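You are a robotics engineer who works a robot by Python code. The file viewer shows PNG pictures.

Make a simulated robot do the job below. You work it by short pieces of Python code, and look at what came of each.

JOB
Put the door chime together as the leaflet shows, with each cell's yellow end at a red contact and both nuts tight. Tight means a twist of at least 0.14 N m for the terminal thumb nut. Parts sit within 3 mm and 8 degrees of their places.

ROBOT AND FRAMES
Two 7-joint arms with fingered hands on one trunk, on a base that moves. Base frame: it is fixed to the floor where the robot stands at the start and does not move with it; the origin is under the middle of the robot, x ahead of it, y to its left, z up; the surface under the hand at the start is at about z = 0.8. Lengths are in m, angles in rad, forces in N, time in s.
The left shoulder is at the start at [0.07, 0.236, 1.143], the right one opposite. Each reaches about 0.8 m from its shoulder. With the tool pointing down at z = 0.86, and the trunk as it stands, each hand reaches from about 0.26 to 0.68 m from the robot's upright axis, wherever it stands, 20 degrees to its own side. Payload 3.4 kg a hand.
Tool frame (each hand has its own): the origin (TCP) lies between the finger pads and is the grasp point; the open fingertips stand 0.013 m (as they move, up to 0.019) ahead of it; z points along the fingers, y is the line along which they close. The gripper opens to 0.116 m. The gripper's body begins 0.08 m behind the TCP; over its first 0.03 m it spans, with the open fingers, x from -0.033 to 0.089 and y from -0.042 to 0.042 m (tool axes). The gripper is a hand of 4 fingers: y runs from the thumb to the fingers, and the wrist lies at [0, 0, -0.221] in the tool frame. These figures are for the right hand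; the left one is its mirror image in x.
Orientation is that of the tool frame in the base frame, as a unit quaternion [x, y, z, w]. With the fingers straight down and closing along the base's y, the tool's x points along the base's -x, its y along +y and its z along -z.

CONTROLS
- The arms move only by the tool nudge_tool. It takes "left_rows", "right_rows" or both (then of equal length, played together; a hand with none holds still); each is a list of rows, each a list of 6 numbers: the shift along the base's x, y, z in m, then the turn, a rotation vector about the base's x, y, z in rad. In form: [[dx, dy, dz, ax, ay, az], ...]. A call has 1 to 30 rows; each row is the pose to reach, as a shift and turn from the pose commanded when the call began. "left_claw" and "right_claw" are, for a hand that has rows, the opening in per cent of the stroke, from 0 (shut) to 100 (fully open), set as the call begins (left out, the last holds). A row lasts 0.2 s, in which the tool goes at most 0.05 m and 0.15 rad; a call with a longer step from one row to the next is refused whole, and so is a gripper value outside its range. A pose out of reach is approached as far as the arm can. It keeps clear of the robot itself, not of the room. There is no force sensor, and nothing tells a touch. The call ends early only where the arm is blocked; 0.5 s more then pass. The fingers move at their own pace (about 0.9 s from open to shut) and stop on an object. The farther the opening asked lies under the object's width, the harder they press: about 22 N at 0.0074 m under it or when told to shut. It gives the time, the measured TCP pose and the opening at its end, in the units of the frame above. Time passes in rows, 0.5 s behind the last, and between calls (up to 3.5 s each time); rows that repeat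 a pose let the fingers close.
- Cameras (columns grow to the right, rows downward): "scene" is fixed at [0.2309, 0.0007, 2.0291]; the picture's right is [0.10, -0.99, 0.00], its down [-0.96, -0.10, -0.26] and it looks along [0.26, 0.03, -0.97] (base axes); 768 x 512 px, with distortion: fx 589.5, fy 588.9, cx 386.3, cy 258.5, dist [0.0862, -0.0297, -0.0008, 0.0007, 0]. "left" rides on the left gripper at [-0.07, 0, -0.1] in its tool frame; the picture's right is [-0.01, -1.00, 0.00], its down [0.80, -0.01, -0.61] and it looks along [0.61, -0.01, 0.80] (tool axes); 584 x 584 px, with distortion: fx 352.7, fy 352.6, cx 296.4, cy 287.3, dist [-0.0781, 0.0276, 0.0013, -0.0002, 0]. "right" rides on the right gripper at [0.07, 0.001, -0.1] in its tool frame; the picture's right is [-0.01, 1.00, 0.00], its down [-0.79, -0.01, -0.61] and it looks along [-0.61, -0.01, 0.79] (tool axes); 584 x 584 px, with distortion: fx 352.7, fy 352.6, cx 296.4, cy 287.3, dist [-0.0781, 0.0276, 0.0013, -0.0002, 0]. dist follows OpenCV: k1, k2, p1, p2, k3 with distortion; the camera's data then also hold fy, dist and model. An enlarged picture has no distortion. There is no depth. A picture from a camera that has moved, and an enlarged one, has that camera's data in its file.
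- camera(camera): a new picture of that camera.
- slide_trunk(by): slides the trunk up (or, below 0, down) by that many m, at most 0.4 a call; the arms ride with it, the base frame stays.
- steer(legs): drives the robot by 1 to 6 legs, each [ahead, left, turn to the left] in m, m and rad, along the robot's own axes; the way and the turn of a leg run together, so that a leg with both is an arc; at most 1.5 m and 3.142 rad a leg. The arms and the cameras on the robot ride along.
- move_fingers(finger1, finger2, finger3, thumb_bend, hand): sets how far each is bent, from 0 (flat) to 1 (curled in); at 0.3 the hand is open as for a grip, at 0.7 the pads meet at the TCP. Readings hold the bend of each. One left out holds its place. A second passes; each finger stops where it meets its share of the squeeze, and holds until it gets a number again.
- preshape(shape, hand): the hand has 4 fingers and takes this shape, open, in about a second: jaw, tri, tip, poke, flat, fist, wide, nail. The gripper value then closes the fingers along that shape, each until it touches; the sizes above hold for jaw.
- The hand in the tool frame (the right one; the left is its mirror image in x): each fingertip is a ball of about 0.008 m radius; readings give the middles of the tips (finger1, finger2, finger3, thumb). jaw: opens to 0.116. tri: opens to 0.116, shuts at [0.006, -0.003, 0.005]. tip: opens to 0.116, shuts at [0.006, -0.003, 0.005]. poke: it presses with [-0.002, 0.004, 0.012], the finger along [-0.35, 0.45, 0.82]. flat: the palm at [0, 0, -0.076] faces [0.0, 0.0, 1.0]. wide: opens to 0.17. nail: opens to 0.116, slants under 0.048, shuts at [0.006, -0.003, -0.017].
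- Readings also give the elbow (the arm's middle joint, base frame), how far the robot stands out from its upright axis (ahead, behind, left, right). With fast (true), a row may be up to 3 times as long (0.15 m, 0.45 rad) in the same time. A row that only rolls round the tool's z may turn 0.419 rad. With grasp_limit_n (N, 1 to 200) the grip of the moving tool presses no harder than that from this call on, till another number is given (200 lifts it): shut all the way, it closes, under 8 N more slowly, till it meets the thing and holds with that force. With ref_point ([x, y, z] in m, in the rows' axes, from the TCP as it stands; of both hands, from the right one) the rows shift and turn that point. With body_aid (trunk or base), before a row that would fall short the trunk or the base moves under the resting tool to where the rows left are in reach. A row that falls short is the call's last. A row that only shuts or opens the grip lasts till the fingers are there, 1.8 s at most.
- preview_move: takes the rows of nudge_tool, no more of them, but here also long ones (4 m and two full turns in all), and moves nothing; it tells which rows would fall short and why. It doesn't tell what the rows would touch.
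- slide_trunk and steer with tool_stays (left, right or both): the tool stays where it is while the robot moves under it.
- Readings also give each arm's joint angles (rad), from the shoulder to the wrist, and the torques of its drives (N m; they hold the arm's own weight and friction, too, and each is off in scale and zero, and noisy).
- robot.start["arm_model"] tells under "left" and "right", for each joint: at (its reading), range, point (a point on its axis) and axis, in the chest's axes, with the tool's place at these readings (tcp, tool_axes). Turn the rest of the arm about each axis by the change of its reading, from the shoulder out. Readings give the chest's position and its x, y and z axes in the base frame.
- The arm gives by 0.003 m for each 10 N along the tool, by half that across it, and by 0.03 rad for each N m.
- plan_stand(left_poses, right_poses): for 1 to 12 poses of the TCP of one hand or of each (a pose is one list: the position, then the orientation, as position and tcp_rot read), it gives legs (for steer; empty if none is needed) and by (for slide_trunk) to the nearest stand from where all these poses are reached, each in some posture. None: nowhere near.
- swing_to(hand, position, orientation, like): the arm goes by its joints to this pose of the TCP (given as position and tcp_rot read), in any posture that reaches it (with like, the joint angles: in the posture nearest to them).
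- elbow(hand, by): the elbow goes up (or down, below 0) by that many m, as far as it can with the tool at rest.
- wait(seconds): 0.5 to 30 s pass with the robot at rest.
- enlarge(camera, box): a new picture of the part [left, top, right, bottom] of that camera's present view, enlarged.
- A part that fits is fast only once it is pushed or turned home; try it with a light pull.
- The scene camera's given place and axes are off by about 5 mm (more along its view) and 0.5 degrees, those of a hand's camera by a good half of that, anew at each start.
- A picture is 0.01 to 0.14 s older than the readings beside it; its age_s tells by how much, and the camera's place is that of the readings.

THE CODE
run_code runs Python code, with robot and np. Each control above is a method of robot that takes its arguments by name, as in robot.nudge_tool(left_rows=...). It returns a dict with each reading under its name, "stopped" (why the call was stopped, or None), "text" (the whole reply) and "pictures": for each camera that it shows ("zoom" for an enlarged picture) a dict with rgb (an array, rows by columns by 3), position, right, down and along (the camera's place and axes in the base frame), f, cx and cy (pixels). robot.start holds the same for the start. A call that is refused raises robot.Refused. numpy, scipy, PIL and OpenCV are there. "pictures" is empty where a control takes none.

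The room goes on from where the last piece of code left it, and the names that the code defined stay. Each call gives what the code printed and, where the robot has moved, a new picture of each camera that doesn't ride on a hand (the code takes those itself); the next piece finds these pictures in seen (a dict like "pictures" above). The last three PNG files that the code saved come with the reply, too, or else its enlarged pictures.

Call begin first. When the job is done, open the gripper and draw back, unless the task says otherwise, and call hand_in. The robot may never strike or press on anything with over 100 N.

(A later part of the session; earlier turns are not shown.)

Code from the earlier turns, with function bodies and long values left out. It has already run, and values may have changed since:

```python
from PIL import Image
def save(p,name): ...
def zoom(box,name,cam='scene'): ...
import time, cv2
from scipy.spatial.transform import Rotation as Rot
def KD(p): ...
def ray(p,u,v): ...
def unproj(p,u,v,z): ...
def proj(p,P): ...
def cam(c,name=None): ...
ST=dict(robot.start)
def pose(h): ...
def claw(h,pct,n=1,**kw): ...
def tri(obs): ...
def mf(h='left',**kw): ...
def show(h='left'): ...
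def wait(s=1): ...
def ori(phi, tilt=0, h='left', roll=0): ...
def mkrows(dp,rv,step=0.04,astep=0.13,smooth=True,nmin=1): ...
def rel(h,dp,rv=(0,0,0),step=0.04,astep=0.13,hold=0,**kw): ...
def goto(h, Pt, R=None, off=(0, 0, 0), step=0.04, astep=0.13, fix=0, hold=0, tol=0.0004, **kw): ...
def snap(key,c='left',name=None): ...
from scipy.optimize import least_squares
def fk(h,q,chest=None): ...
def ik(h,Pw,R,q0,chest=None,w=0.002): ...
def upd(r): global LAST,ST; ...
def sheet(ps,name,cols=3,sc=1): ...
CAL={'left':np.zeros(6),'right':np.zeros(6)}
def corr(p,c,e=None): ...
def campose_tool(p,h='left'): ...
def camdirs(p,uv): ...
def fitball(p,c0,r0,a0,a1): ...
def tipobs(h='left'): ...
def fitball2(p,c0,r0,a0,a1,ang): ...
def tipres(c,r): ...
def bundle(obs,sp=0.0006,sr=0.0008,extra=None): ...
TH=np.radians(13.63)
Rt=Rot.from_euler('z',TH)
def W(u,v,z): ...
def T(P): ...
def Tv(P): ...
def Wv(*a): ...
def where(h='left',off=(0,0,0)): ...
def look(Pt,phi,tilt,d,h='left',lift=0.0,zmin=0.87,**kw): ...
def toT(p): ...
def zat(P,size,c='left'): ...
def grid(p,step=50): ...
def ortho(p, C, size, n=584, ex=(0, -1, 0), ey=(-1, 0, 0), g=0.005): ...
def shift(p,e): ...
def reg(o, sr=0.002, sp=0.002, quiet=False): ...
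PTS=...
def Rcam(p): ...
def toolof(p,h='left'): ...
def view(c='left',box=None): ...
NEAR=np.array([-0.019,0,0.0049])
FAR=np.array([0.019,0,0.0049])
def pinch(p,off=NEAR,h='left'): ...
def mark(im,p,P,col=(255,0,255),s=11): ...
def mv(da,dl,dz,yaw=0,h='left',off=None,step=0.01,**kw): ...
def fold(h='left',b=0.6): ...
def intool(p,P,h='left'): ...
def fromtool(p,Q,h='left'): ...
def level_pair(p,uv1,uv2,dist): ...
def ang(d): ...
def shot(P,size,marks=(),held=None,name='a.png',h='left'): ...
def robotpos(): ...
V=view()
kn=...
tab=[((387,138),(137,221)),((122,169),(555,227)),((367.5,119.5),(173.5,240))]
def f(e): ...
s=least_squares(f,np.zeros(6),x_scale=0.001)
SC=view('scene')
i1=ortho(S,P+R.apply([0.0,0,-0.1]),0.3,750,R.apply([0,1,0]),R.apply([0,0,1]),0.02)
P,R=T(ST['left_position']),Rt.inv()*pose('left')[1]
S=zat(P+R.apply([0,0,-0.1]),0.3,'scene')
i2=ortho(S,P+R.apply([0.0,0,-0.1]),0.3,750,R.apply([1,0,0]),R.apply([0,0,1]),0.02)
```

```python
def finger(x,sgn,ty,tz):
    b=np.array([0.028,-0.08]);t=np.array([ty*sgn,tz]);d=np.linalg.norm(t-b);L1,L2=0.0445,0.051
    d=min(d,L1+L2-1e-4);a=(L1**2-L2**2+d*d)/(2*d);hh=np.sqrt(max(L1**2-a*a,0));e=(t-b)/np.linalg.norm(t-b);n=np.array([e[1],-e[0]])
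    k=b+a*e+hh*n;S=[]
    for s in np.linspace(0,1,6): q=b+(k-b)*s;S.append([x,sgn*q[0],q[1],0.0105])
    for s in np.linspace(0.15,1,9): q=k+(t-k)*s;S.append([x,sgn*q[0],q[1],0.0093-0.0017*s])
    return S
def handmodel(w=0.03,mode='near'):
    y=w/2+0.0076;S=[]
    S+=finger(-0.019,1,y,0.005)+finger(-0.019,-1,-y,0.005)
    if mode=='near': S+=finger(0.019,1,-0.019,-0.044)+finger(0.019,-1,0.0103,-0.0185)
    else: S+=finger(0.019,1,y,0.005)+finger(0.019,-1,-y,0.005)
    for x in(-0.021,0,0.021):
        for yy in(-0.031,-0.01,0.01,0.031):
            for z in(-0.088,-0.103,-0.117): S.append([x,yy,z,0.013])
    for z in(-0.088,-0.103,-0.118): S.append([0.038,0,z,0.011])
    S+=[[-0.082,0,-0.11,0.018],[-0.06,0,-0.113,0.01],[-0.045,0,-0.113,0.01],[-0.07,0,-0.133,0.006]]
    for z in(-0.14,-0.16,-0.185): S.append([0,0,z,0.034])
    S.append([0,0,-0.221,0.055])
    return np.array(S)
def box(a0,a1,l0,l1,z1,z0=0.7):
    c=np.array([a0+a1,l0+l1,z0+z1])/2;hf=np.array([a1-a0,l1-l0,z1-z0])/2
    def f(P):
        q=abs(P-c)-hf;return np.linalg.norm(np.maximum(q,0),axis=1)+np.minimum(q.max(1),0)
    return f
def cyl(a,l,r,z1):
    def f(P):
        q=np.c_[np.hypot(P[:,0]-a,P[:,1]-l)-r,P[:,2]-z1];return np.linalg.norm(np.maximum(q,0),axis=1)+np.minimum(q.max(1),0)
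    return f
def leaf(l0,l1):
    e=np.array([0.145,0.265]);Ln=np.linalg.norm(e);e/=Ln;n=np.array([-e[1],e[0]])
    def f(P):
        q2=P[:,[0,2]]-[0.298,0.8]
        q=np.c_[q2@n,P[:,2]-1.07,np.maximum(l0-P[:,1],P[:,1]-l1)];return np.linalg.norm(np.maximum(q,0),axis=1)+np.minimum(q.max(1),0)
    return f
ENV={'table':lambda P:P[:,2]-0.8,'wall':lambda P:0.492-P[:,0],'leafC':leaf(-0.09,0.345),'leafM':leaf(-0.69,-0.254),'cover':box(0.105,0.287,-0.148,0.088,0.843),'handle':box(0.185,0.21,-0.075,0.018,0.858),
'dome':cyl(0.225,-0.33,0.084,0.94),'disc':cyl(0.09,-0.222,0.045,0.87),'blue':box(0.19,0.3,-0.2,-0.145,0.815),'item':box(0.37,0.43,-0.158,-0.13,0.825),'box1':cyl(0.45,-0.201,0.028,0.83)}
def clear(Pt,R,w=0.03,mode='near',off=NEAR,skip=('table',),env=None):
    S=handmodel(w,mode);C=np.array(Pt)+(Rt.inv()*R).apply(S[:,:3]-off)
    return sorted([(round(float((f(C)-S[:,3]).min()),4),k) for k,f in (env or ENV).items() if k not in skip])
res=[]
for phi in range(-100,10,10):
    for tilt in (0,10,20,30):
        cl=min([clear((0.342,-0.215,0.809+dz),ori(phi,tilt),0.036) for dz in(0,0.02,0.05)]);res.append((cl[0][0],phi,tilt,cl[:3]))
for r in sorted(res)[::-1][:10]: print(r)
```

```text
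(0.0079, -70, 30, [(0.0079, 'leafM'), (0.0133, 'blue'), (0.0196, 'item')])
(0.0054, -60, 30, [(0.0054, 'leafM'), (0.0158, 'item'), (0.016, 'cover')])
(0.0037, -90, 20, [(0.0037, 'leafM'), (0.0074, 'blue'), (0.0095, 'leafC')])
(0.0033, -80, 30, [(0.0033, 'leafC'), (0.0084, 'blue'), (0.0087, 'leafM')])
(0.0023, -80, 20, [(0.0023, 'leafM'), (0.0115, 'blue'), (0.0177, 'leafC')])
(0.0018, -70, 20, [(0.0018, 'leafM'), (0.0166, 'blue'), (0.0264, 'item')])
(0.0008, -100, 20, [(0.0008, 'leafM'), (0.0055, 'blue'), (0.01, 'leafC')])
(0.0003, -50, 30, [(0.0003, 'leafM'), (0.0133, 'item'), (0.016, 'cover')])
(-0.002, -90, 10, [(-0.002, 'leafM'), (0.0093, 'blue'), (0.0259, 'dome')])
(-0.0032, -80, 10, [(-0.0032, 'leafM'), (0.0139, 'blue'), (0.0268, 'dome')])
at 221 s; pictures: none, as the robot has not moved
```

```python
def drive(a,l,hd=0):
    p,th=robotpos();d=Rot.from_euler('z',-th).apply([a-p[0],l-p[1],0])
    r=upd(robot.steer(legs=[[float(d[0]),float(d[1]),float(np.radians(hd)-th)]]));robotpos();return r
def unfold(h='left'):
    mf(h,finger1=0.5,thumb_bend=0.5,finger3=0.3);wait(1);mf(h,finger2=0.4);wait(2);upd(robot.preshape(shape='jaw',hand=h));show(h)
def chestat(a,l,z=1.15,hd=0): return W(a,l,z),Rot.from_euler('z',TH+np.radians(hd)).as_matrix()
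def tryik(Pt,R,off=NEAR,base=None,h='left'):
    ch=None if base is None else chestat(*base)
    q,e=ik(h,W(*Pt)-R.apply(off),R,np.array([1.7,0.6,-1.8,1.5,1.7,-1.4,-1.5]),ch);print(q,round(e,4),'elbow',T(fk(h,q,ch)[2][3]))
for phi,tilt in[(-90,0),(-80,0),(-70,0),(-80,5),(-60,0)]:
    print(phi,tilt,[clear((0.342,-0.215,0.809+dz),ori(phi,tilt),0.036,'all',FAR)[:3] for dz in(0,0.05)])
tryik((0.342,-0.215,0.81),ori(-80,0),FAR,(-0.27,-0.40))
goto('left',(-0.1,0.05,1.05),ori(0,0));unfold()
drive(-0.27,-0.40);where();where('right')
```

```text
-90 0 [[(0.0041, 'blue'), (0.0109, 'item'), (0.0115, 'leafM')], [(0.0247, 'leafM'), (0.0313, 'item'), (0.0329, 'leafC')]]
-80 0 [[(-0.0015, 'blue'), (0.0055, 'item'), (0.0106, 'leafM')], [(0.0264, 'leafM'), (0.0307, 'item'), (0.0325, 'dome')]]
-70 0 [[(-0.0051, 'blue'), (0.0041, 'item'), (0.0106, 'leafM')], [(0.0245, 'leafM'), (0.027, 'dome'), (0.0323, 'item')]]
-80 5 [[(-0.0027, 'blue'), (0.0035, 'item'), (0.0188, 'leafM')], [(0.0279, 'item'), (0.0289, 'leafM'), (0.0343, 'blue')]]
-60 0 [[(-0.009, 'blue'), (0.0087, 'item'), (0.0116, 'leafM')], [(0.0201, 'leafM'), (0.0232, 'dome'), (0.0359, 'item')]]
[ 1.4563  0.3548 -1.8063  0.7999  1.6892 -1.3001 -2.5255] 0.0001 elbow [ 0.0611 -0.0967  1.1142]
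jaw 0.1156 [0.29, 0.3, 0.3, 0.22] [[-0.0188, 0.066, 0.0056], [0.0195, 0.0661, 0.0042], [0.0191, -0.0655, 0.0039], [-0.0187, -0.0664, 0.005]]
robot at [-0.5323 -0.1303] heading -0.2 chest z 1.1553 [0.479, 0.263, 0.494, 0.574]
robot at [-0.2762 -0.3932] heading 0.5 chest z 1.1541 [0.479, 0.263, 0.493, 0.574]
left pt [ 0.1568 -0.2088  1.0527] phi 0.7 tilt 0.2 roll 0.1 q [1.976, 0.881, -1.663, 1.913, 1.887, -1.688, -0.525] w 0.1157
right pt [ 0.0446 -0.736   1.0937] phi -0.1 tilt 0.0 roll 0.1 q [2.131, 1.545, -1.543, 2.21, 1.962, -2.023, -0.808] w 0.1157
at 233 s; pictures: scene
```

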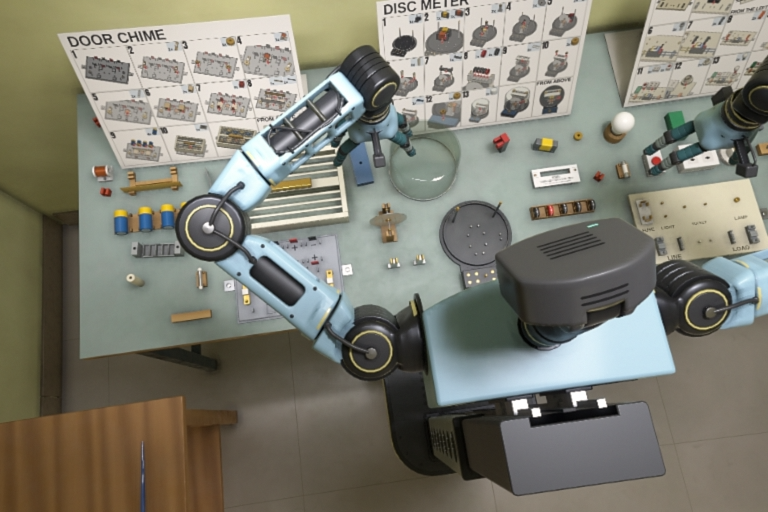

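```python
goto('left',(0.17,-0.17,0.99),ori(0,10));wait(0.5);where()
A1=zat((0.38,-0.19,0.81),0.2);A0=view()
claw('left',50,3)
print(clear((0.29,-0.17,0.97),ori(0,-5),0.06,'all',(0,0,0))[:3])
goto('left',(0.29,-0.17,0.97),ori(0,-5));wait(0.5);where()
B1=zat((0.37,-0.19,0.81),0.2);B0=view()
sheet([grid(A0),grid(A1),grid(B1)],'a.png')
```

```text
left pt [ 0.1701 -0.1693  0.9899] phi -0.1 tilt 10.0 roll 0.1 q [1.873, 1.079, -1.728, 2.098, 1.602, -1.499, -0.565] w 0.1157
[(0.0461, 'dome'), (0.0736, 'leafC'), (0.0757, 'leafM')]
left pt [ 0.2918 -0.1666  0.9717] phi 0.2 tilt -5.0 roll -0.0 q [1.737, 0.586, -1.731, 1.168, 1.77, -1.635, -1.002] w 0.0578
at 238 s; pictures: scene, a.png
```

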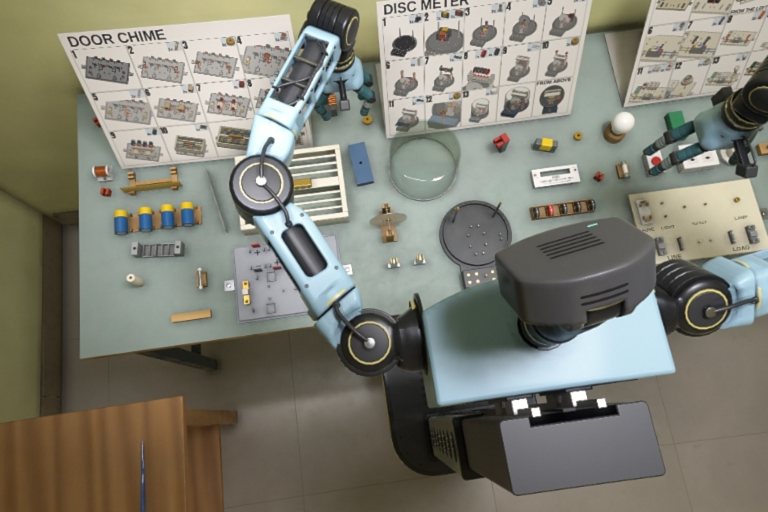

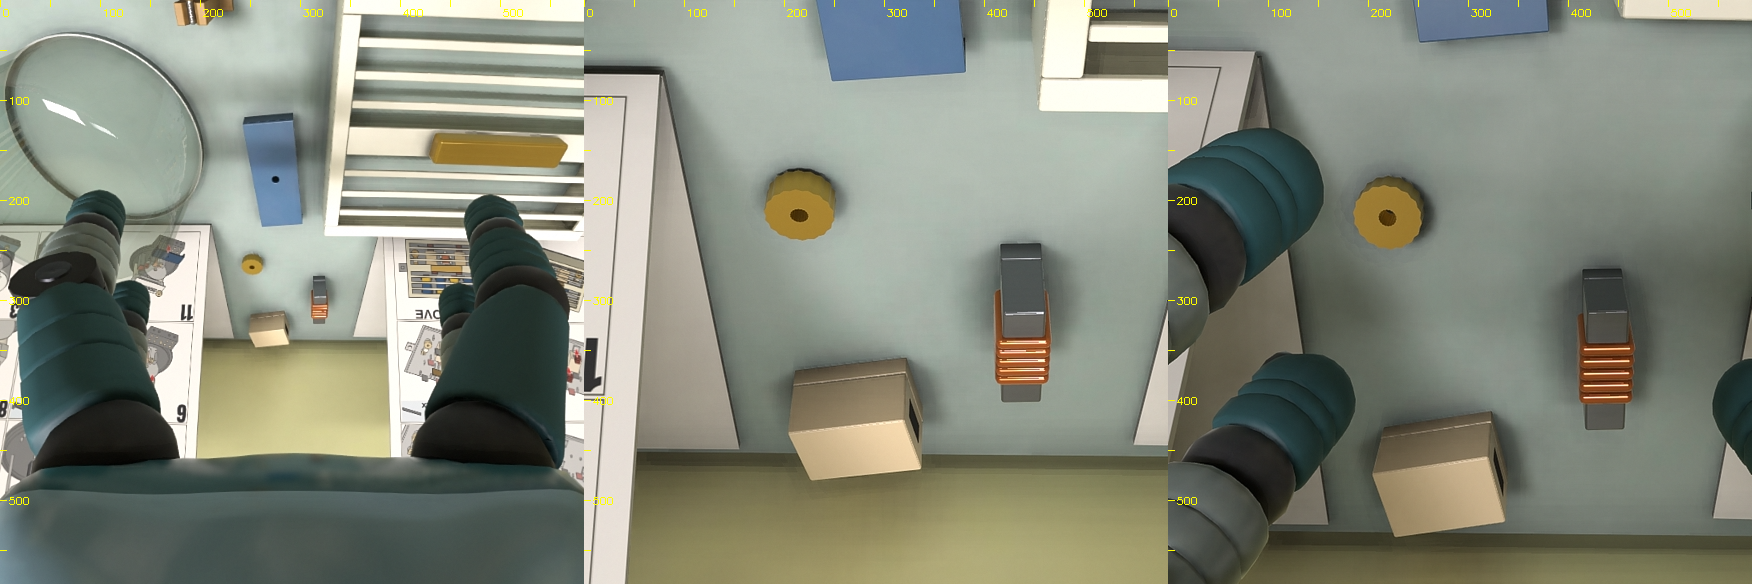

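```python
def t2(a,b,pa=None,pb=None):
    return tri([(pa or A1,a[0]%584,a[1]),(pb or B1,b[0]%584,b[1])])
for k,(a,b) in {'nut top':((799,215),(1387,218)),'blue BR':((833,81),(1419,41)),'blue BL':((965,72),(1548,31)),'leaf corner':((662,73),(1255,51)),'leaf back':((740,448),(1329,524)),
'box top FR':((789,432),(1373,472)),'box top FL':((905,420),(1490,456)),'box top BL':((921,468),(1505,521)),'box top BR':((812,480),(1396,537)),'box foot FL':((906,358),(1492,411)),'box foot FR':((796,371),(1382,428)),
'item foot':((1002,244),(1584,269)),'item top':((1004,313),(1588,311)),'item top rear':((1040,401),(1624,429)),'leafC back':((1134,444),(1713,517))}.items(): print(k,*t2(a,b))
print(unproj(B1,1354-1168,218,0.811),unproj(B1,1422-1168,218,0.811))
print('wall',unproj(B1,300,535,0.8),unproj(A1,300,456,0.8))
print('cover',unproj(A1,1039-584,110,0.842))
```

```text
nut top [ 0.3409 -0.2138  0.8119] [0.0001, 0.0001]
blue BR [ 0.284  -0.1994  0.8164] [0.0003, 0.0003]
blue BL [ 0.2807 -0.1621  0.8159] [0.0002, 0.0002]
leaf corner [ 0.2899 -0.2505  0.8059] [0.0005, 0.0005]
leaf back [ 0.4826 -0.2503  0.8039] [0.0001, 0.0001]
box top FR [ 0.4317 -0.223   0.8319] [0.0, 0.0]
box top FL [ 0.4237 -0.1803  0.8319] [0.0002, 0.0002]
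box top BL [ 0.4551 -0.1748  0.8315] [0.0, 0.0]
box top BR [ 0.4639 -0.217   0.8315] [0.0001, 0.0001]
box foot FL [ 0.4241 -0.1807  0.8027] [0.0001, 0.0001]
box foot FR [ 0.433  -0.2237  0.8025] [0.0005, 0.0005]
item foot [ 0.3629 -0.1474  0.8022] [0.0001, 0.0001]
item top [ 0.363  -0.1476  0.8334] [0.0, 0.0]
item top rear [ 0.41   -0.1327  0.8332] [0.0, 0.0]
leafC back [ 0.4745 -0.0883  0.806 ] [0.0002, 0.0002]
[ 0.3414 -0.225   0.811 ] [ 0.341  -0.2025  0.811 ]
wall [ 0.4916 -0.1919  0.8   ] [ 0.4933 -0.1912  0.8   ]
cover [ 0.2731 -0.143   0.842 ]
at 238 s; pictures: none, as the robot has not moved
```

```python
def leaf(l0,l1):
    e=np.array([0.15,0.262]);Ln=np.linalg.norm(e);e/=Ln;n=np.array([-e[1],e[0]]);b=box(0.29,0.486,l0,l1,0.805)
    def f(P):
        q2=P[:,[0,2]]-[0.2915,0.803]
        q=np.c_[abs(q2@n+0.002)-0.003,P[:,2]-1.068,np.maximum(l0-P[:,1],P[:,1]-l1)]
        return np.minimum(np.linalg.norm(np.maximum(q,0),axis=1)+np.minimum(q.max(1),0),b(P))
    return f
ENV.update(leafC=leaf(-0.089,0.345),leafM=leaf(-0.69,-0.2505),cover=box(0.105,0.277,-0.145,0.086,0.843),blue=box(0.18,0.286,-0.2,-0.162,0.815),item=box(0.363,0.413,-0.15,-0.131,0.835),box1=box(0.424,0.466,-0.224,-0.174,0.83))
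res=[]
for mode,off in(('near',NEAR),('all',FAR)):
  for phi in range(-110,-20,10):
    for tilt in ((0,10,20,30) if mode=='near' else (0,-5,-10)):
        cl=min([clear((0.3425,-0.214,0.8085+dz),ori(phi,tilt),0.034,mode,off) for dz in(0,0.02,0.05,0.1)]);res.append((cl[0][0],mode,phi,tilt,cl[:3]))
for r in sorted(res)[::-1][:10]: print(r)
```

```text
(0.0098, 'all', -110, 0, [(0.0098, 'leafM'), (0.0135, 'leafC'), (0.0189, 'blue')])
(0.0075, 'all', -100, 0, [(0.0075, 'leafC'), (0.0079, 'leafM'), (0.0187, 'blue')])
(0.0069, 'all', -90, 0, [(0.0069, 'leafM'), (0.0101, 'leafC'), (0.017, 'blue')])
(0.0068, 'all', -80, 0, [(0.0068, 'leafM'), (0.0112, 'item'), (0.0118, 'blue')])
(0.0063, 'all', -70, 0, [(0.0063, 'item'), (0.0073, 'blue'), (0.0076, 'leafM')])
(0.0047, 'near', -70, 30, [(0.0047, 'leafM'), (0.0135, 'leafC'), (0.0186, 'blue')])
(0.0038, 'all', -60, 0, [(0.0038, 'item'), (0.0043, 'blue'), (0.0076, 'leafM')])
(0.0012, 'near', -90, 20, [(0.0012, 'leafM'), (0.0105, 'leafC'), (0.0287, 'blue')])
(0.001, 'all', -110, -5, [(0.001, 'leafM'), (0.0185, 'blue'), (0.0219, 'leafC')])
(0.0009, 'near', -80, 20, [(0.0009, 'leafM'), (0.0139, 'leafC'), (0.019, 'blue')])
at 238 s; pictures: none, as the robot has not moved
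```

```python
def pathclear(Pt,R,off,w,mode,skip=('table',),n=12):
    p,R0=pose('left');P0=T(p+R0.apply(off));rv=(R*R0.inv()).as_rotvec()
    return min([clear(P0+(np.array(Pt)-P0)*s,Rot.from_rotvec(rv*s)*R0,w,mode,off,skip) for s in np.linspace(0,1,n)])[:2]
def safe(Pt,R,off=NEAR,mode='near',w=None,m=0.004,skip=('table',),**kw):
    w=ST['left_width'] if w is None else w
    cl=pathclear(Pt,R,off,w,mode,skip)
    assert cl[0][0]>m,cl
    r=goto('left',Pt,R,off=off,**kw);assert not r.get('short') and not r.get('stopped');return cl
claw('left',30,3);show()
print(safe((0.25,-0.18,0.99),ori(0,0),FAR,'all'))
print(safe((0.25,-0.2,0.99),ori(-50,0),FAR,'all'))
print(safe((0.30,-0.205,0.95),ori(-98,0),FAR,'all'))
print(safe((0.3425,-0.212,0.87),ori(-98,0),FAR,'all',step=0.02))
print(safe((0.3425,-0.213,0.835),ori(-98,0),FAR,'all',step=0.01,fix=1));wait(0.5);where(off=FAR)
V=shot((0.3425,-0.21,0.815),0.13,[(0.3425,-0.214,0.81)],[FAR])
```

```text
jaw 0.0339 [0.58, 0.58, 0.58, 0.58] [[-0.0192, 0.0257, 0.0045], [0.0191, 0.0249, 0.0053], [0.0194, -0.0253, 0.0049], [-0.0184, -0.0247, 0.0055]]
[(0.0552, 'dome'), (0.1038, 'leafM')]
[(0.0508, 'dome'), (0.1222, 'leafM')]
[(0.0408, 'dome'), (0.082, 'leafM')]
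[(0.0201, 'leafM'), (0.0221, 'leafC')]
[(0.0106, 'leafC'), (0.0157, 'leafM')]
left pt [ 0.3412 -0.2145  0.8359] phi -98.1 tilt -0.2 roll -0.2 q [1.461, 0.34, -1.709, 0.798, 1.614, -1.37, -2.826] w 0.0339
held [[ 0.3412 -0.2144  0.8361]]
at 249 s; pictures: scene, a.png
```

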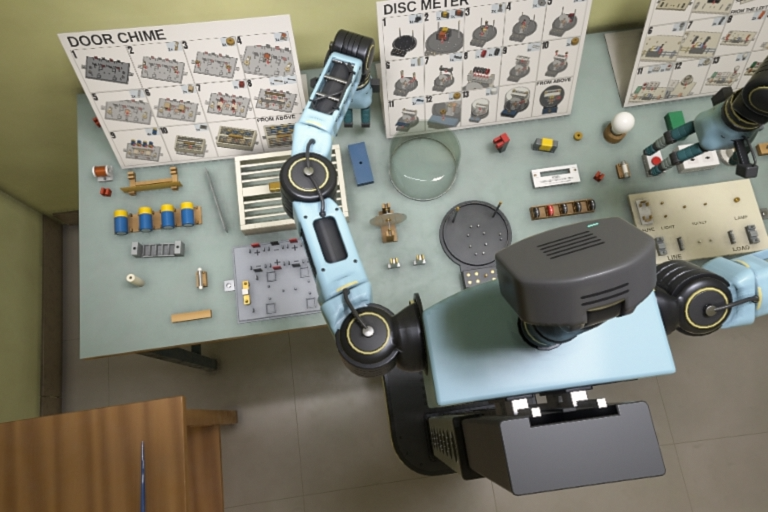

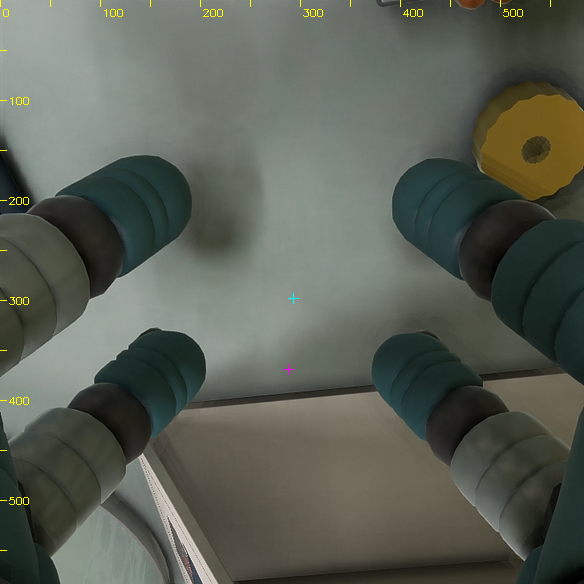

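```python
print('nut',unproj(V,536,149,0.81),'leaf edge',unproj(V,160,404,0.8),unproj(V,580,372,0.8))
V0=view();im=grid(V0)
mark(im,V0,[(0.3425,-0.214,0.81),(0.29,-0.2505,0.805),(0.284,-0.1994,0.814),(0.2807,-0.162,0.814),(0.363,-0.1476,0.832),(0.363,-0.1476,0.8),(0.4317,-0.223,0.83),(0.4237,-0.1803,0.83)],(0,255,255))
Image.fromarray(cv2.resize(im,None,fx=1.6,fy=1.6,interpolation=cv2.INTER_CUBIC)).save('a.png')
print(V0['position'],toolof(V0)[0],T(ST['left_position']))
z=view('scene',[300,50,435,140]);save(z,'b.png')
```

```text
nut [ 0.3967 -0.184   0.81  ] leaf edge [ 0.2991 -0.2519  0.8   ] [ 0.4179 -0.2551  0.8   ]
[ 0.3528 -0.1256  0.9459] [ 0.3438 -0.1956  0.841 ] [ 0.3439 -0.1957  0.8409]
at 249 s; pictures: a.png, b.png
```

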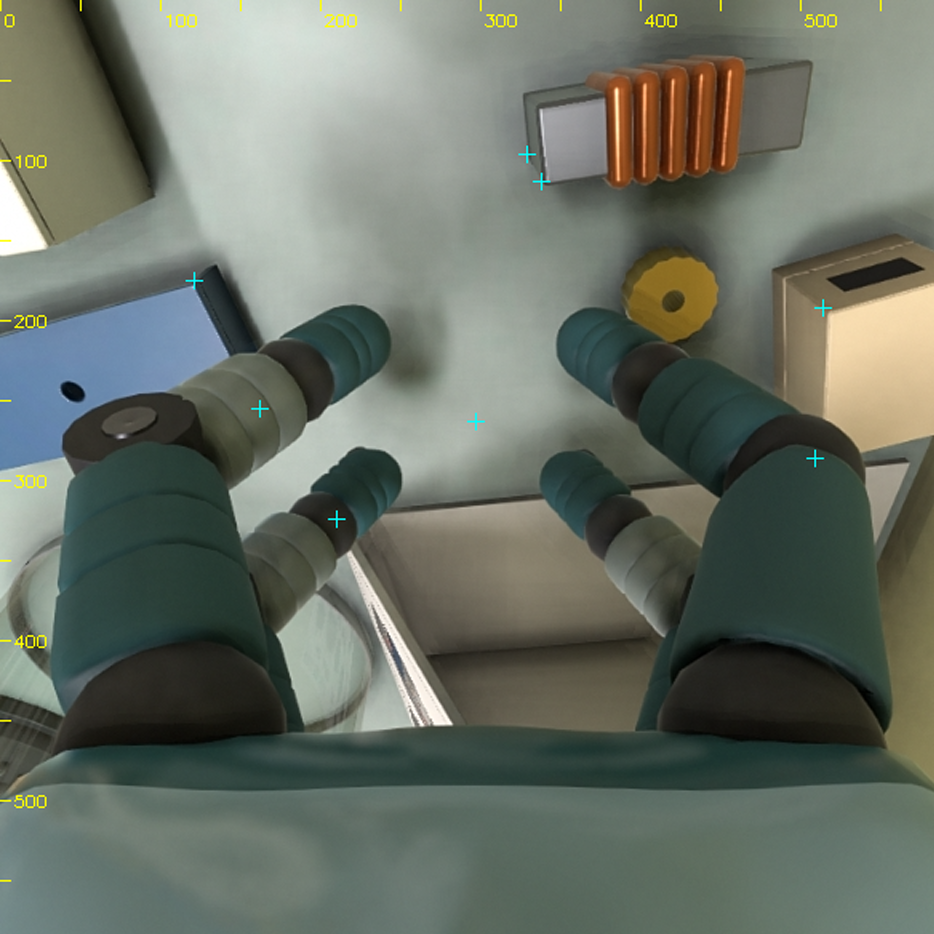

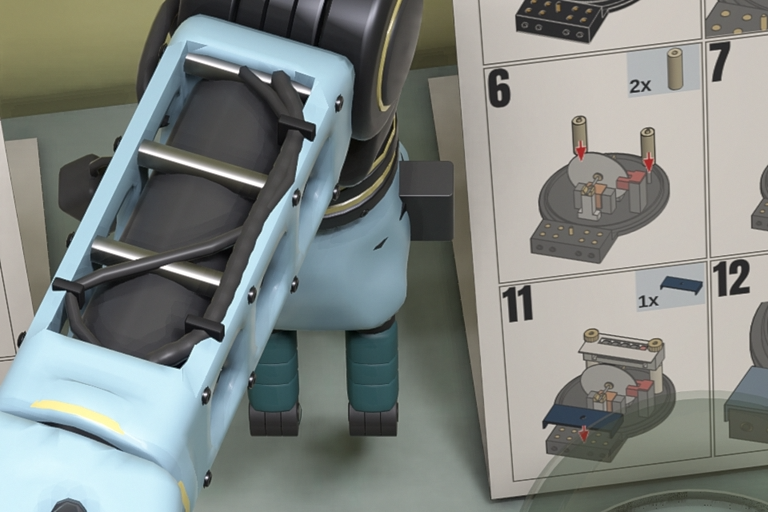

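```python
print(safe((0.3425,-0.212,0.87),ori(-98,0),FAR,'all',step=0.02));wait(2)
V=shot((0.40,-0.184,0.81),0.12,[(0.3967,-0.184,0.81)],None)
res=[]
for phi in range(-110,40,10):
    for tilt in (0,10,20,25,30):
        cl=min([clear((0.3967,-0.184,0.8085+dz),ori(phi,tilt),0.03) for dz in(0,0.02,0.05)]);res.append((cl[0][0],phi,tilt,cl[:3]))
for r in sorted(res)[::-1][:5]: print(r)
print('without box');res=[]
for phi in range(-110,40,10):
    for tilt in (0,5,10,20,25,30):
        cl=min([clear((0.3967,-0.184,0.8085+dz),ori(phi,tilt),0.032,skip=('table','box1')) for dz in(0,0.02,0.05)]);res.append((cl[0][0],phi,tilt,cl[:3]))
for r in sorted(res)[::-1][:5]: print(r)
print('box')
for tilt in (10,15,20,25,30,35): print(tilt,[clear((0.446,l,0.823+dz),ori(10.5,tilt),0.054,skip=('table','box1'))[:3] for l,dz in[(-0.199,0),(-0.199,0.02),(-0.18,0.03)]])
```

```text
[(0.0131, 'leafC'), (0.016, 'leafM')]
(0.0027, -50, 10, [(0.0027, 'item'), (0.0031, 'box1'), (0.0149, 'leafC')])
(-0.0013, -60, 10, [(-0.0013, 'box1'), (0.006, 'leafC'), (0.0092, 'item')])
(-0.0017, -50, 20, [(-0.0017, 'item'), (0.0032, 'leafC'), (0.0033, 'box1')])
(-0.0017, -50, 0, [(-0.0017, 'leafM'), (-0.0015, 'box1'), (0.0071, 'item')])
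(-0.0021, 30, 25, [(-0.0021, 'item'), (0.0002, 'leafM'), (0.0082, 'box1')])
without box
(0.0105, -60, 5, [(0.0105, 'leafM'), (0.0203, 'leafC'), (0.0249, 'item')])
(0.0097, -110, 5, [(0.0097, 'leafM'), (0.0193, 'leafC'), (0.0273, 'item')])
(0.0086, -70, 5, [(0.0086, 'leafC'), (0.0144, 'leafM'), (0.0178, 'item')])
(0.0078, -100, 5, [(0.0078, 'leafM'), (0.01, 'leafC'), (0.0304, 'item')])
(0.0072, -110, 10, [(0.0072, 'item'), (0.0225, 'leafC'), (0.0237, 'leafM')])
box
10 [[(-0.007, 'leafM'), (-0.0043, 'wall'), (0.0163, 'item')], [(-0.0051, 'leafM'), (-0.0043, 'wall'), (0.0237, 'item')], [(-0.0043, 'wall'), (0.0154, 'leafM'), (0.0246, 'item')]]
15 [[(-0.0065, 'leafM'), (0.004, 'wall'), (0.0148, 'item')], [(-0.0017, 'leafM'), (0.004, 'wall'), (0.0234, 'item')], [(0.004, 'wall'), (0.0176, 'leafM'), (0.0246, 'item')]]
20 [[(-0.0018, 'leafM'), (0.0083, 'wall'), (0.013, 'item')], [(0.0051, 'leafM'), (0.0083, 'wall'), (0.023, 'item')], [(0.0083, 'wall'), (0.0224, 'leafM'), (0.0246, 'item')]]
25 [[(0.0052, 'leafM'), (0.0112, 'item'), (0.0124, 'wall')], [(0.0051, 'leafM'), (0.0124, 'wall'), (0.0223, 'item')], [(0.0124, 'wall'), (0.0187, 'leafM'), (0.0246, 'item')]]
30 [[(0.0061, 'leafM'), (0.0094, 'item'), (0.0157, 'wall')], [(-0.0001, 'leafM'), (0.0157, 'wall'), (0.0216, 'item')], [(0.0157, 'wall'), (0.0158, 'leafM'), (0.0246, 'item')]]
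35 [[(0.0031, 'leafM'), (0.0076, 'item'), (0.0191, 'wall')], [(-0.0041, 'leafM'), (0.0191, 'wall'), (0.0207, 'item')], [(0.014, 'leafM'), (0.0191, 'wall'), (0.0245, 'item')]]
at 252 s; pictures: scene, a.png
```

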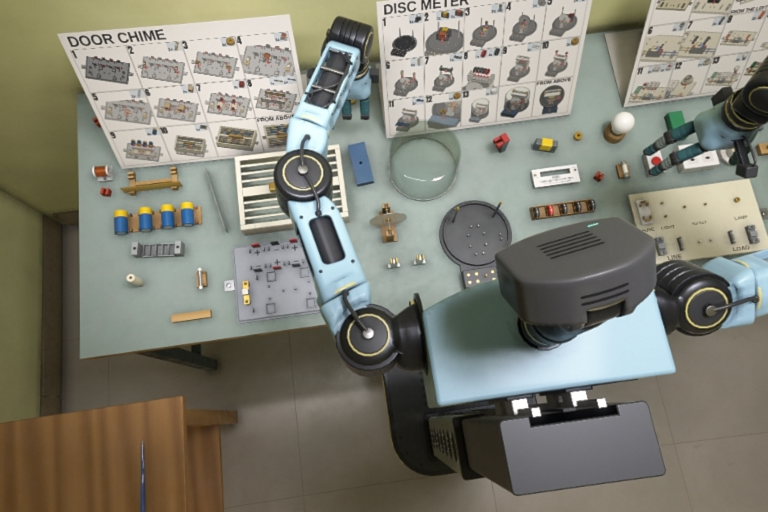

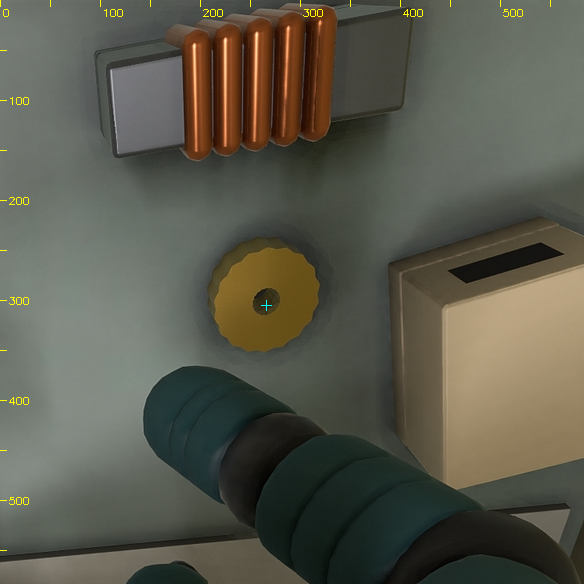

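```python
ENV['nut']=cyl(0.3967,-0.184,0.0115,0.81)
res=[]
for phi in (2,6,10.5,15):
  for tilt in (20,24,28):
    for roll in (-10,-5,0,5,10):
        cl=min([clear((0.446+da,l,0.823+dz),ori(phi,tilt,roll=roll),0.054,skip=('table','box1'))[:3] for da,l,dz in[(0,-0.199,0),(0,-0.199,0.012),(-0.003,-0.193,0.02)]])
        res.append((cl[0][0],phi,tilt,roll,cl))
for r in sorted(res)[::-1][:8]: print(r)
print(Tv(ori(10,25,roll=10).apply([0,0,-1])))
for b in [(-0.276,-0.393),(-0.25,-0.393)]: tryik((0.446,-0.199,0.823),ori(10.5,25,roll=5),NEAR,b)
```

```text
(0.013, 2, 24, -5, [(0.013, 'wall'), (0.0136, 'item'), (0.0194, 'leafM')])
(0.0115, 2, 28, -5, [(0.0115, 'item'), (0.0156, 'wall'), (0.0184, 'leafM')])
(0.0115, 2, 24, -10, [(0.0115, 'item'), (0.0131, 'wall'), (0.022, 'leafM')])
(0.011, 6, 24, -5, [(0.011, 'item'), (0.0126, 'wall'), (0.0194, 'leafM')])
(0.0107, 2, 24, 0, [(0.0107, 'leafM'), (0.0129, 'wall'), (0.0222, 'item')])
(0.0106, 2, 20, -10, [(0.0106, 'wall'), (0.0137, 'item'), (0.022, 'leafM')])
(0.0105, 2, 20, -5, [(0.0105, 'wall'), (0.0157, 'item'), (0.0194, 'leafM')])
(0.0104, 6, 20, -10, [(0.0104, 'wall'), (0.0105, 'item'), (0.0221, 'leafM')])
[-0.3889 -0.2284  0.8925]
[ 1.4021 -0.0209 -1.896   0.202   1.563  -0.9609 -1.0706] 0.0144 elbow [ 0.059  -0.1914  1.0963]
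[ 1.4601  0.1404 -1.9159  0.5424  1.4705 -0.99   -0.8699] 0.0001 elbow [ 0.0893 -0.147   1.1112]
at 252 s; pictures: none, as the robot has not moved
```

```python
print(safe((0.30,-0.205,0.95),ori(-98,0),FAR,'all'))
print(safe((0.24,-0.2,0.99),ori(-50,0),FAR,'all'))
print(safe((0.22,-0.17,1.0),ori(6,15),FAR,'all'))
fold(b=0.515);mf(finger3=0.9);wait(3);show()
drive(-0.235,-0.40);where(off=NEAR)
print(safe((0.33,-0.175,0.93),ori(6,24,roll=-3)))
print(safe((0.42,-0.185,0.875),ori(6,24,roll=-3),step=0.02))
print(safe((0.44,-0.194,0.85),ori(6,24,roll=-3),step=0.01));wait(0.5);where(off=NEAR)
V=shot((0.44,-0.195,0.83),0.14,[(0.4325,-0.223,0.8295),(0.4245,-0.1803,0.8295),(0.4561,-0.1748,0.8295),(0.465,-0.217,0.8295)],[NEAR])
```

```text
[(0.019, 'leafM'), (0.0236, 'leafC')]
[(0.0419, 'dome'), (0.0864, 'leafM')]
[(0.05, 'dome'), (0.1285, 'leafM')]
fingers 0.0552 [0.51, 1.0, 0.81, 0.51] [[-0.0202, 0.0347, 0.006], [0.0193, -0.0187, -0.0425], [0.0192, 0.0075, -0.0105], [-0.0187, -0.0354, 0.0053]]
fingers 0.0552 [0.51, 1.0, 0.85, 0.51] [[-0.0202, 0.0347, 0.006], [0.019, -0.0191, -0.0434], [0.0189, 0.0109, -0.0182], [-0.0187, -0.0354, 0.0053]]
robot at [-0.2762 -0.3932] heading 0.5 chest z 1.1573 [0.499, 0.263, 0.521, 0.574]
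robot at [-0.2362 -0.3967] heading -0.1 chest z 1.1563 [0.498, 0.263, 0.522, 0.574]
left pt [ 0.2236 -0.1837  0.9899] phi 5.3 tilt 15.0 roll 0.2 q [1.852, 1.03, -1.7, 2.049, 1.517, -1.484, -0.457] w 0.0552
[(0.0396, 'dome'), (0.1019, 'leafM')]
[(0.0055, 'leafM'), (0.0305, 'leafC')]
[(0.0132, 'leafM'), (0.0148, 'box1')]
left pt [ 0.4402 -0.1968  0.8521] phi 7.3 tilt 24.3 roll 3.1 q [1.499, 0.483, -1.761, 1.03, 1.372, -0.984, -0.805] w 0.0555
held [[ 0.4402 -0.1965  0.8526]]
at 276 s; pictures: scene, a.png
```

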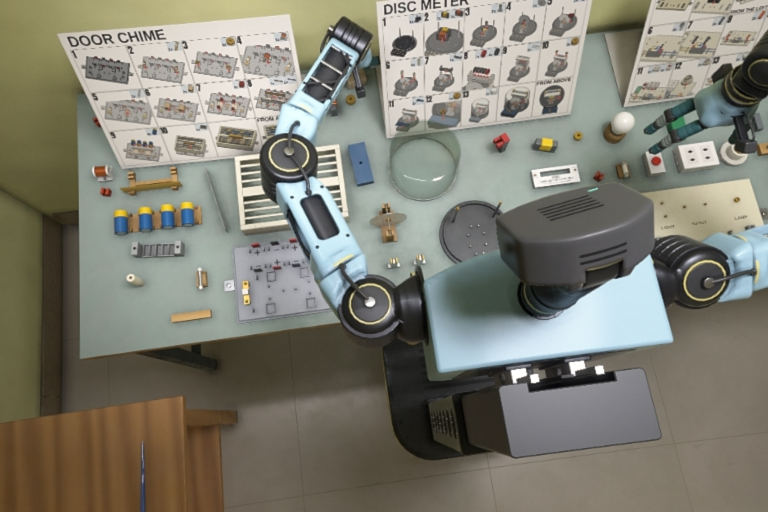

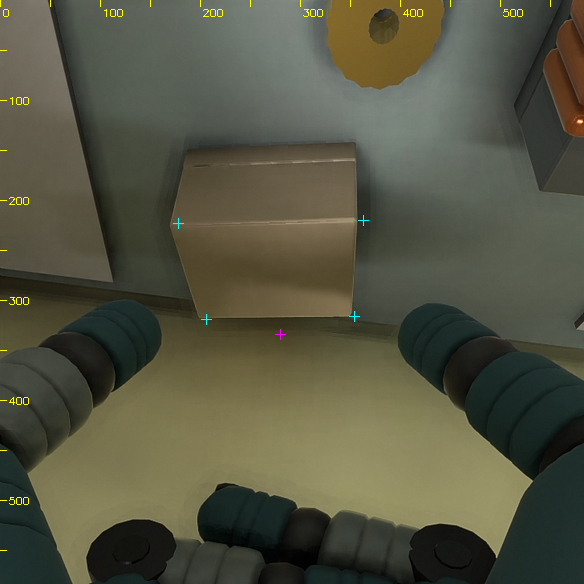

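```python
C=np.array([unproj(V,*uv,0.8295) for uv in[(171,224),(357,219),(352,316),(200,319)]]);print(C,C.mean(0))
d=np.r_[C.mean(0)[:2],0.822]-pinch(V);print(d)
print(clear(pinch(V)+d,pose('left')[1],0.055)[:4])
mv(d[0],d[1],-0.008,yaw=1.5,step=0.004);mv(0,0,d[2]+0.008,step=0.005);wait(0.5);where(off=NEAR)
V=shot((0.44,-0.198,0.825),0.11,[],[NEAR])
```

```text
[[ 0.4329 -0.2247  0.8295]
 [ 0.4246 -0.1817  0.8295]
 [ 0.456  -0.1753  0.8295]
 [ 0.4651 -0.2186  0.8295]] [ 0.4447 -0.2001  0.8295]
[ 0.0044 -0.0036 -0.0306]
[(0.0012, 'box1'), (0.0106, 'item'), (0.014, 'wall'), (0.0156, 'leafM')]
left pt [ 0.4461 -0.2     0.8219] phi 8.8 tilt 24.2 roll 2.8 q [1.433, 0.414, -1.756, 0.908, 1.36, -0.942, -0.81] w 0.0555
held [[ 0.4469 -0.1993  0.8215]]
at 279 s; pictures: scene, a.png
```

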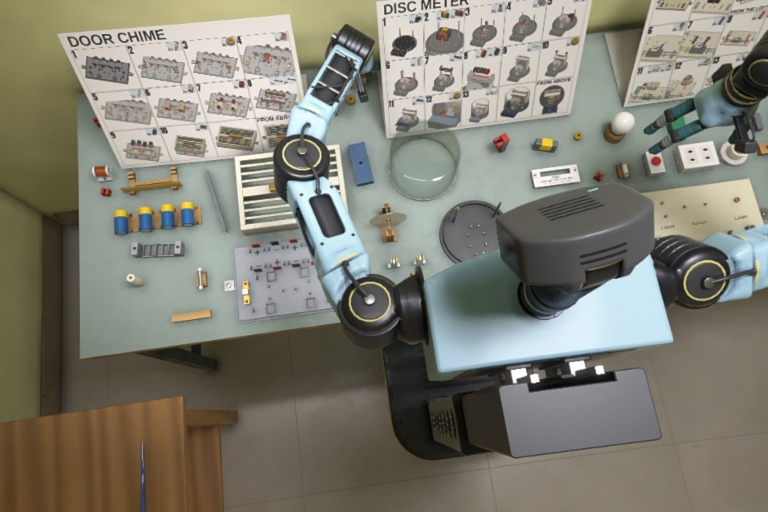

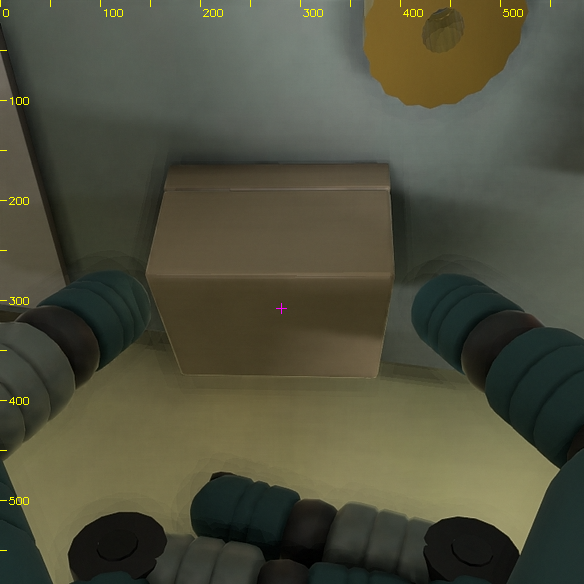

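```python
mv(-0.001,-0.001,0)
mf(finger1=0.535,thumb_bend=0.535);show()
mf(finger1=0.585,thumb_bend=0.585);wait(1);show()
V1=shot((0.44,-0.198,0.825),0.11,[],None,None)
mv(0,0.002,0.012,step=0.004);mv(-0.003,0.006,0.025,step=0.006);wait(0.5);show()
V2=shot(pinch(view()),0.11,[],None,None)
sheet([V1['im'],V2['im']],'a.png',2)
for ph in (60,95): tryik((-0.05,0.295,0.822),ori(ph,24),NEAR)
```

```text
fingers 0.0511 [0.53, 1.0, 0.85, 0.53] [[-0.0191, 0.033, 0.0049], [0.019, -0.0191, -0.0434], [0.0189, 0.0109, -0.0182], [-0.0174, -0.0325, 0.0051]]
fingers 0.0402 [0.54, 1.0, 0.85, 0.57] [[-0.0193, 0.0308, 0.0051], [0.019, -0.0191, -0.0434], [0.0189, 0.0109, -0.0182], [-0.0176, -0.0252, 0.0039]]
fingers 0.0402 [0.54, 1.0, 0.85, 0.57] [[-0.0193, 0.0308, 0.0051], [0.019, -0.0191, -0.0434], [0.0189, 0.0109, -0.0182], [-0.0176, -0.0252, 0.0039]]
[ 1.5517  2.2652 -1.9389  1.72    1.2559 -0.8396 -0.9144] 0.0001 elbow [-0.3145  0.0619  1.1501]
[ 1.5866  2.1594 -1.9491  1.7153  1.0658 -1.1058 -0.161 ] 0.0001 elbow [-0.2894  0.0768  1.1448]
at 286 s; pictures: scene, a.png
```

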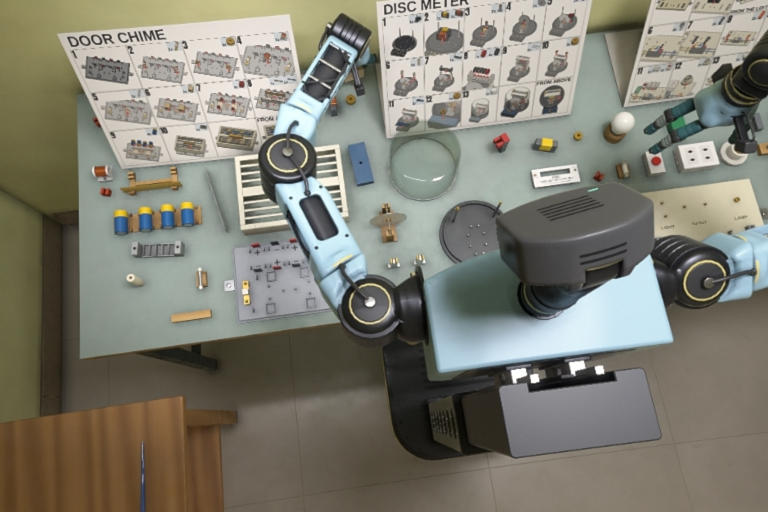

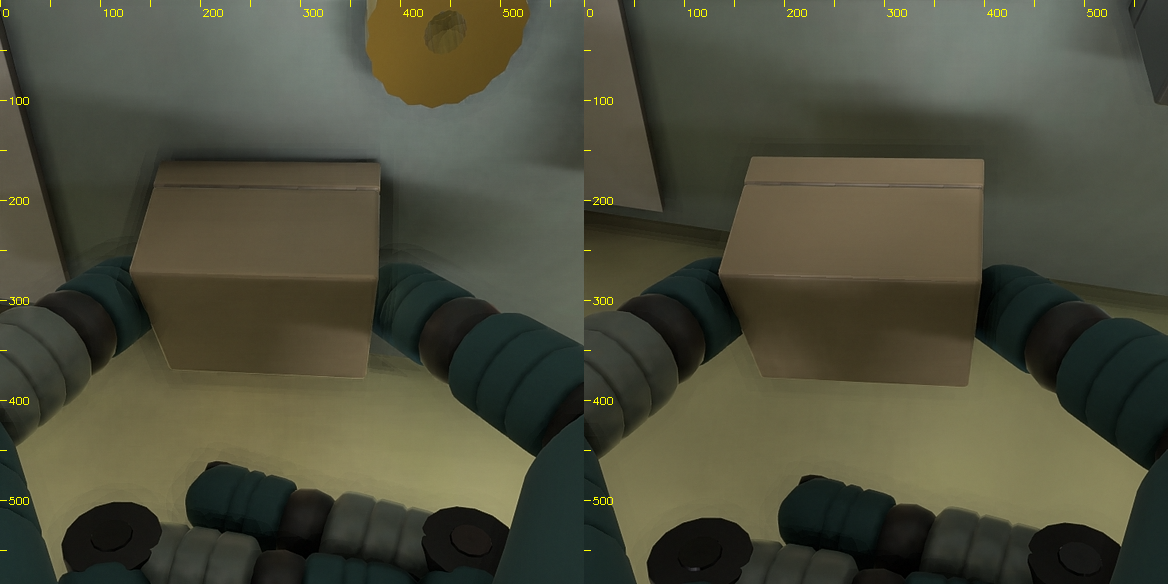

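```python
del ENV['box1']
ENV.update(spacer=cyl(0.0325,0.316,0.012,0.85),plate=box(-0.084,0.084,-0.114,0.114,0.83),greypart=box(0.08,0.12,0.21,0.33,0.83),cells=box(0.13,0.2,0.17,0.36,0.84),steel=box(0.12,0.27,0.125,0.15,0.825),rack=box(0.22,0.29,0.2,0.345,0.835),plunger=box(-0.005,0.047,0.17,0.192,0.82),linkbar=box(-0.065,-0.045,0.165,0.247,0.81))
Rg=pose('left')[1]
def yawed(R,d): return Rot.from_euler('z',np.radians(d))*R
print(safe((0.41,-0.18,0.885),Rg,step=0.02,m=0.002))
print(safe((0.33,-0.17,0.93),Rg,step=0.02,m=0.002))
print(safe((0.2,-0.1,0.97),Rg,step=0.03))
print(safe((0.08,0.2,0.96),yawed(Rg,45),step=0.03))
print(safe((-0.06,0.385,0.92),yawed(Rg,79),step=0.03));where(off=NEAR)
print(safe((-0.06,0.385,0.835),yawed(Rg,79),step=0.015));wait(0.5);where(off=NEAR)
V=view();save(V,'a.png')
```

```text
[(0.0137, 'leafM'), (0.0165, 'wall')]
[(0.0119, 'leafM'), (0.0306, 'leafC')]
[(0.0467, 'leafC'), (0.0546, 'leafM')]
[(0.1001, 'handle'), (0.1151, 'cover')]
[(0.0767, 'spacer'), (0.1188, 'greypart')]
left pt [-0.0641  0.3845  0.9194] phi 87.7 tilt 24.1 roll 3.0 q [1.808, 2.147, -1.684, 1.386, 1.168, -1.29, -0.778] w 0.0398
[(0.0512, 'spacer'), (0.0911, 'linkbar')]
left pt [-0.0604  0.3867  0.8352] phi 88.3 tilt 24.5 roll 2.8 q [1.868, 2.115, -1.97, 1.314, 1.166, -1.063, -0.702] w 0.0398
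at 298 s; pictures: scene, a.png
```

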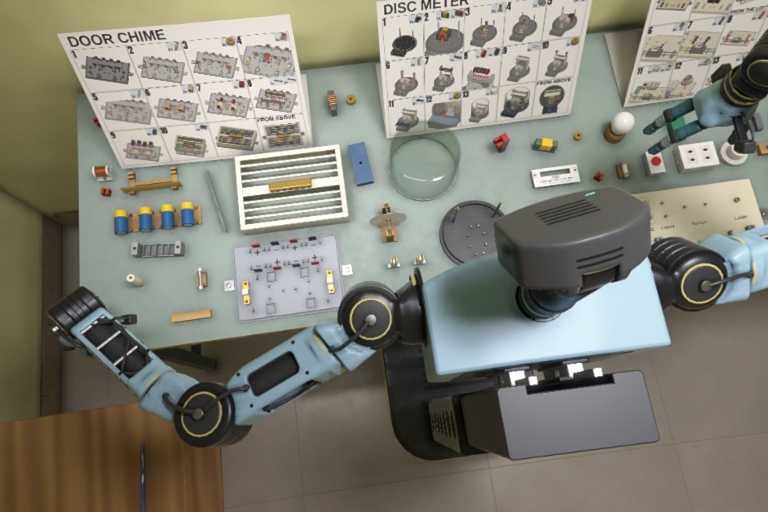

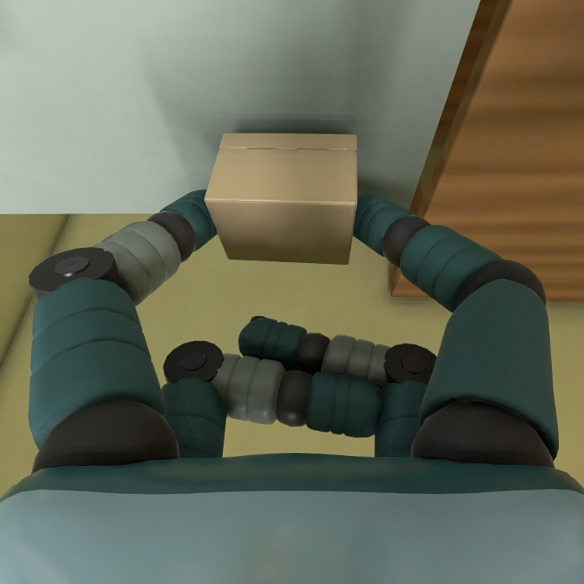

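```python
print(unproj(V,100,214,0.8),unproj(V,420,200,0.8))
mv(0.008,-0.015,0);z=pinch(view())[2];mv(0,0,0.8213-z,step=0.003);wait(0.5);where(off=NEAR)
mf(finger1=0.48,thumb_bend=0.48);show()
mv(0,-0.005,0.03,step=0.01);V1=shot((-0.052,0.37,0.815),0.13,[],None,None)
mv(0,0,0.05,step=0.02)
ENV['box1']=box(-0.076,-0.028,0.352,0.388,0.83)
mf(finger1=0.59,thumb_bend=0.59);show()
print(safe((0.08,0.2,0.96),ori(45,10),step=0.03))
print(safe((0.2,-0.1,0.98),ori(-10,5),step=0.03))
print(safe((0.28,-0.175,0.97),ori(-62,5),step=0.03))
print(safe((0.36,-0.18,0.90),ori(-62,5),step=0.02))
print(safe((0.395,-0.184,0.835),ori(-62,5),step=0.02));wait(0.5);where(off=NEAR)
V=shot((0.3967,-0.184,0.82),0.11,[(0.3967,-0.184,0.81)],[NEAR],None)
sheet([V1['im'],V['im']],'a.png',2)
```

```text
[0.0463 0.4295 0.8   ] [-0.1134  0.4173  0.8   ]
left pt [-0.0499  0.3694  0.8207] phi 88.1 tilt 24.5 roll 2.8 q [1.854, 2.122, -2.018, 1.384, 1.138, -1.033, -0.613] w 0.0398
fingers 0.0659 [0.47, 1.0, 0.85, 0.48] [[-0.0188, 0.0416, 0.0053], [0.019, -0.0191, -0.0434], [0.0189, 0.0109, -0.0182], [-0.0177, -0.0401, 0.0045]]
fingers 0.0333 [0.59, 1.0, 0.85, 0.59] [[-0.0194, 0.0241, 0.0054], [0.019, -0.0191, -0.0434], [0.0189, 0.0109, -0.0182], [-0.0184, -0.0244, 0.0053]]
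[(0.0606, 'spacer'), (0.0746, 'box1')]
[(0.109, 'handle'), (0.1214, 'cover')]
[(0.0626, 'dome'), (0.0847, 'leafM')]
[(0.021, 'leafM'), (0.056, 'leafC')]
[(0.0112, 'leafM'), (0.0178, 'item')]
left pt [ 0.3948 -0.182   0.8326] phi -61.8 tilt 5.3 roll 0.4 q [1.428, 0.342, -1.627, 0.698, 1.63, -1.333, -2.302] w 0.0331
held [[ 0.3946 -0.1824  0.8326]]
at 317 s; pictures: scene, a.png
```

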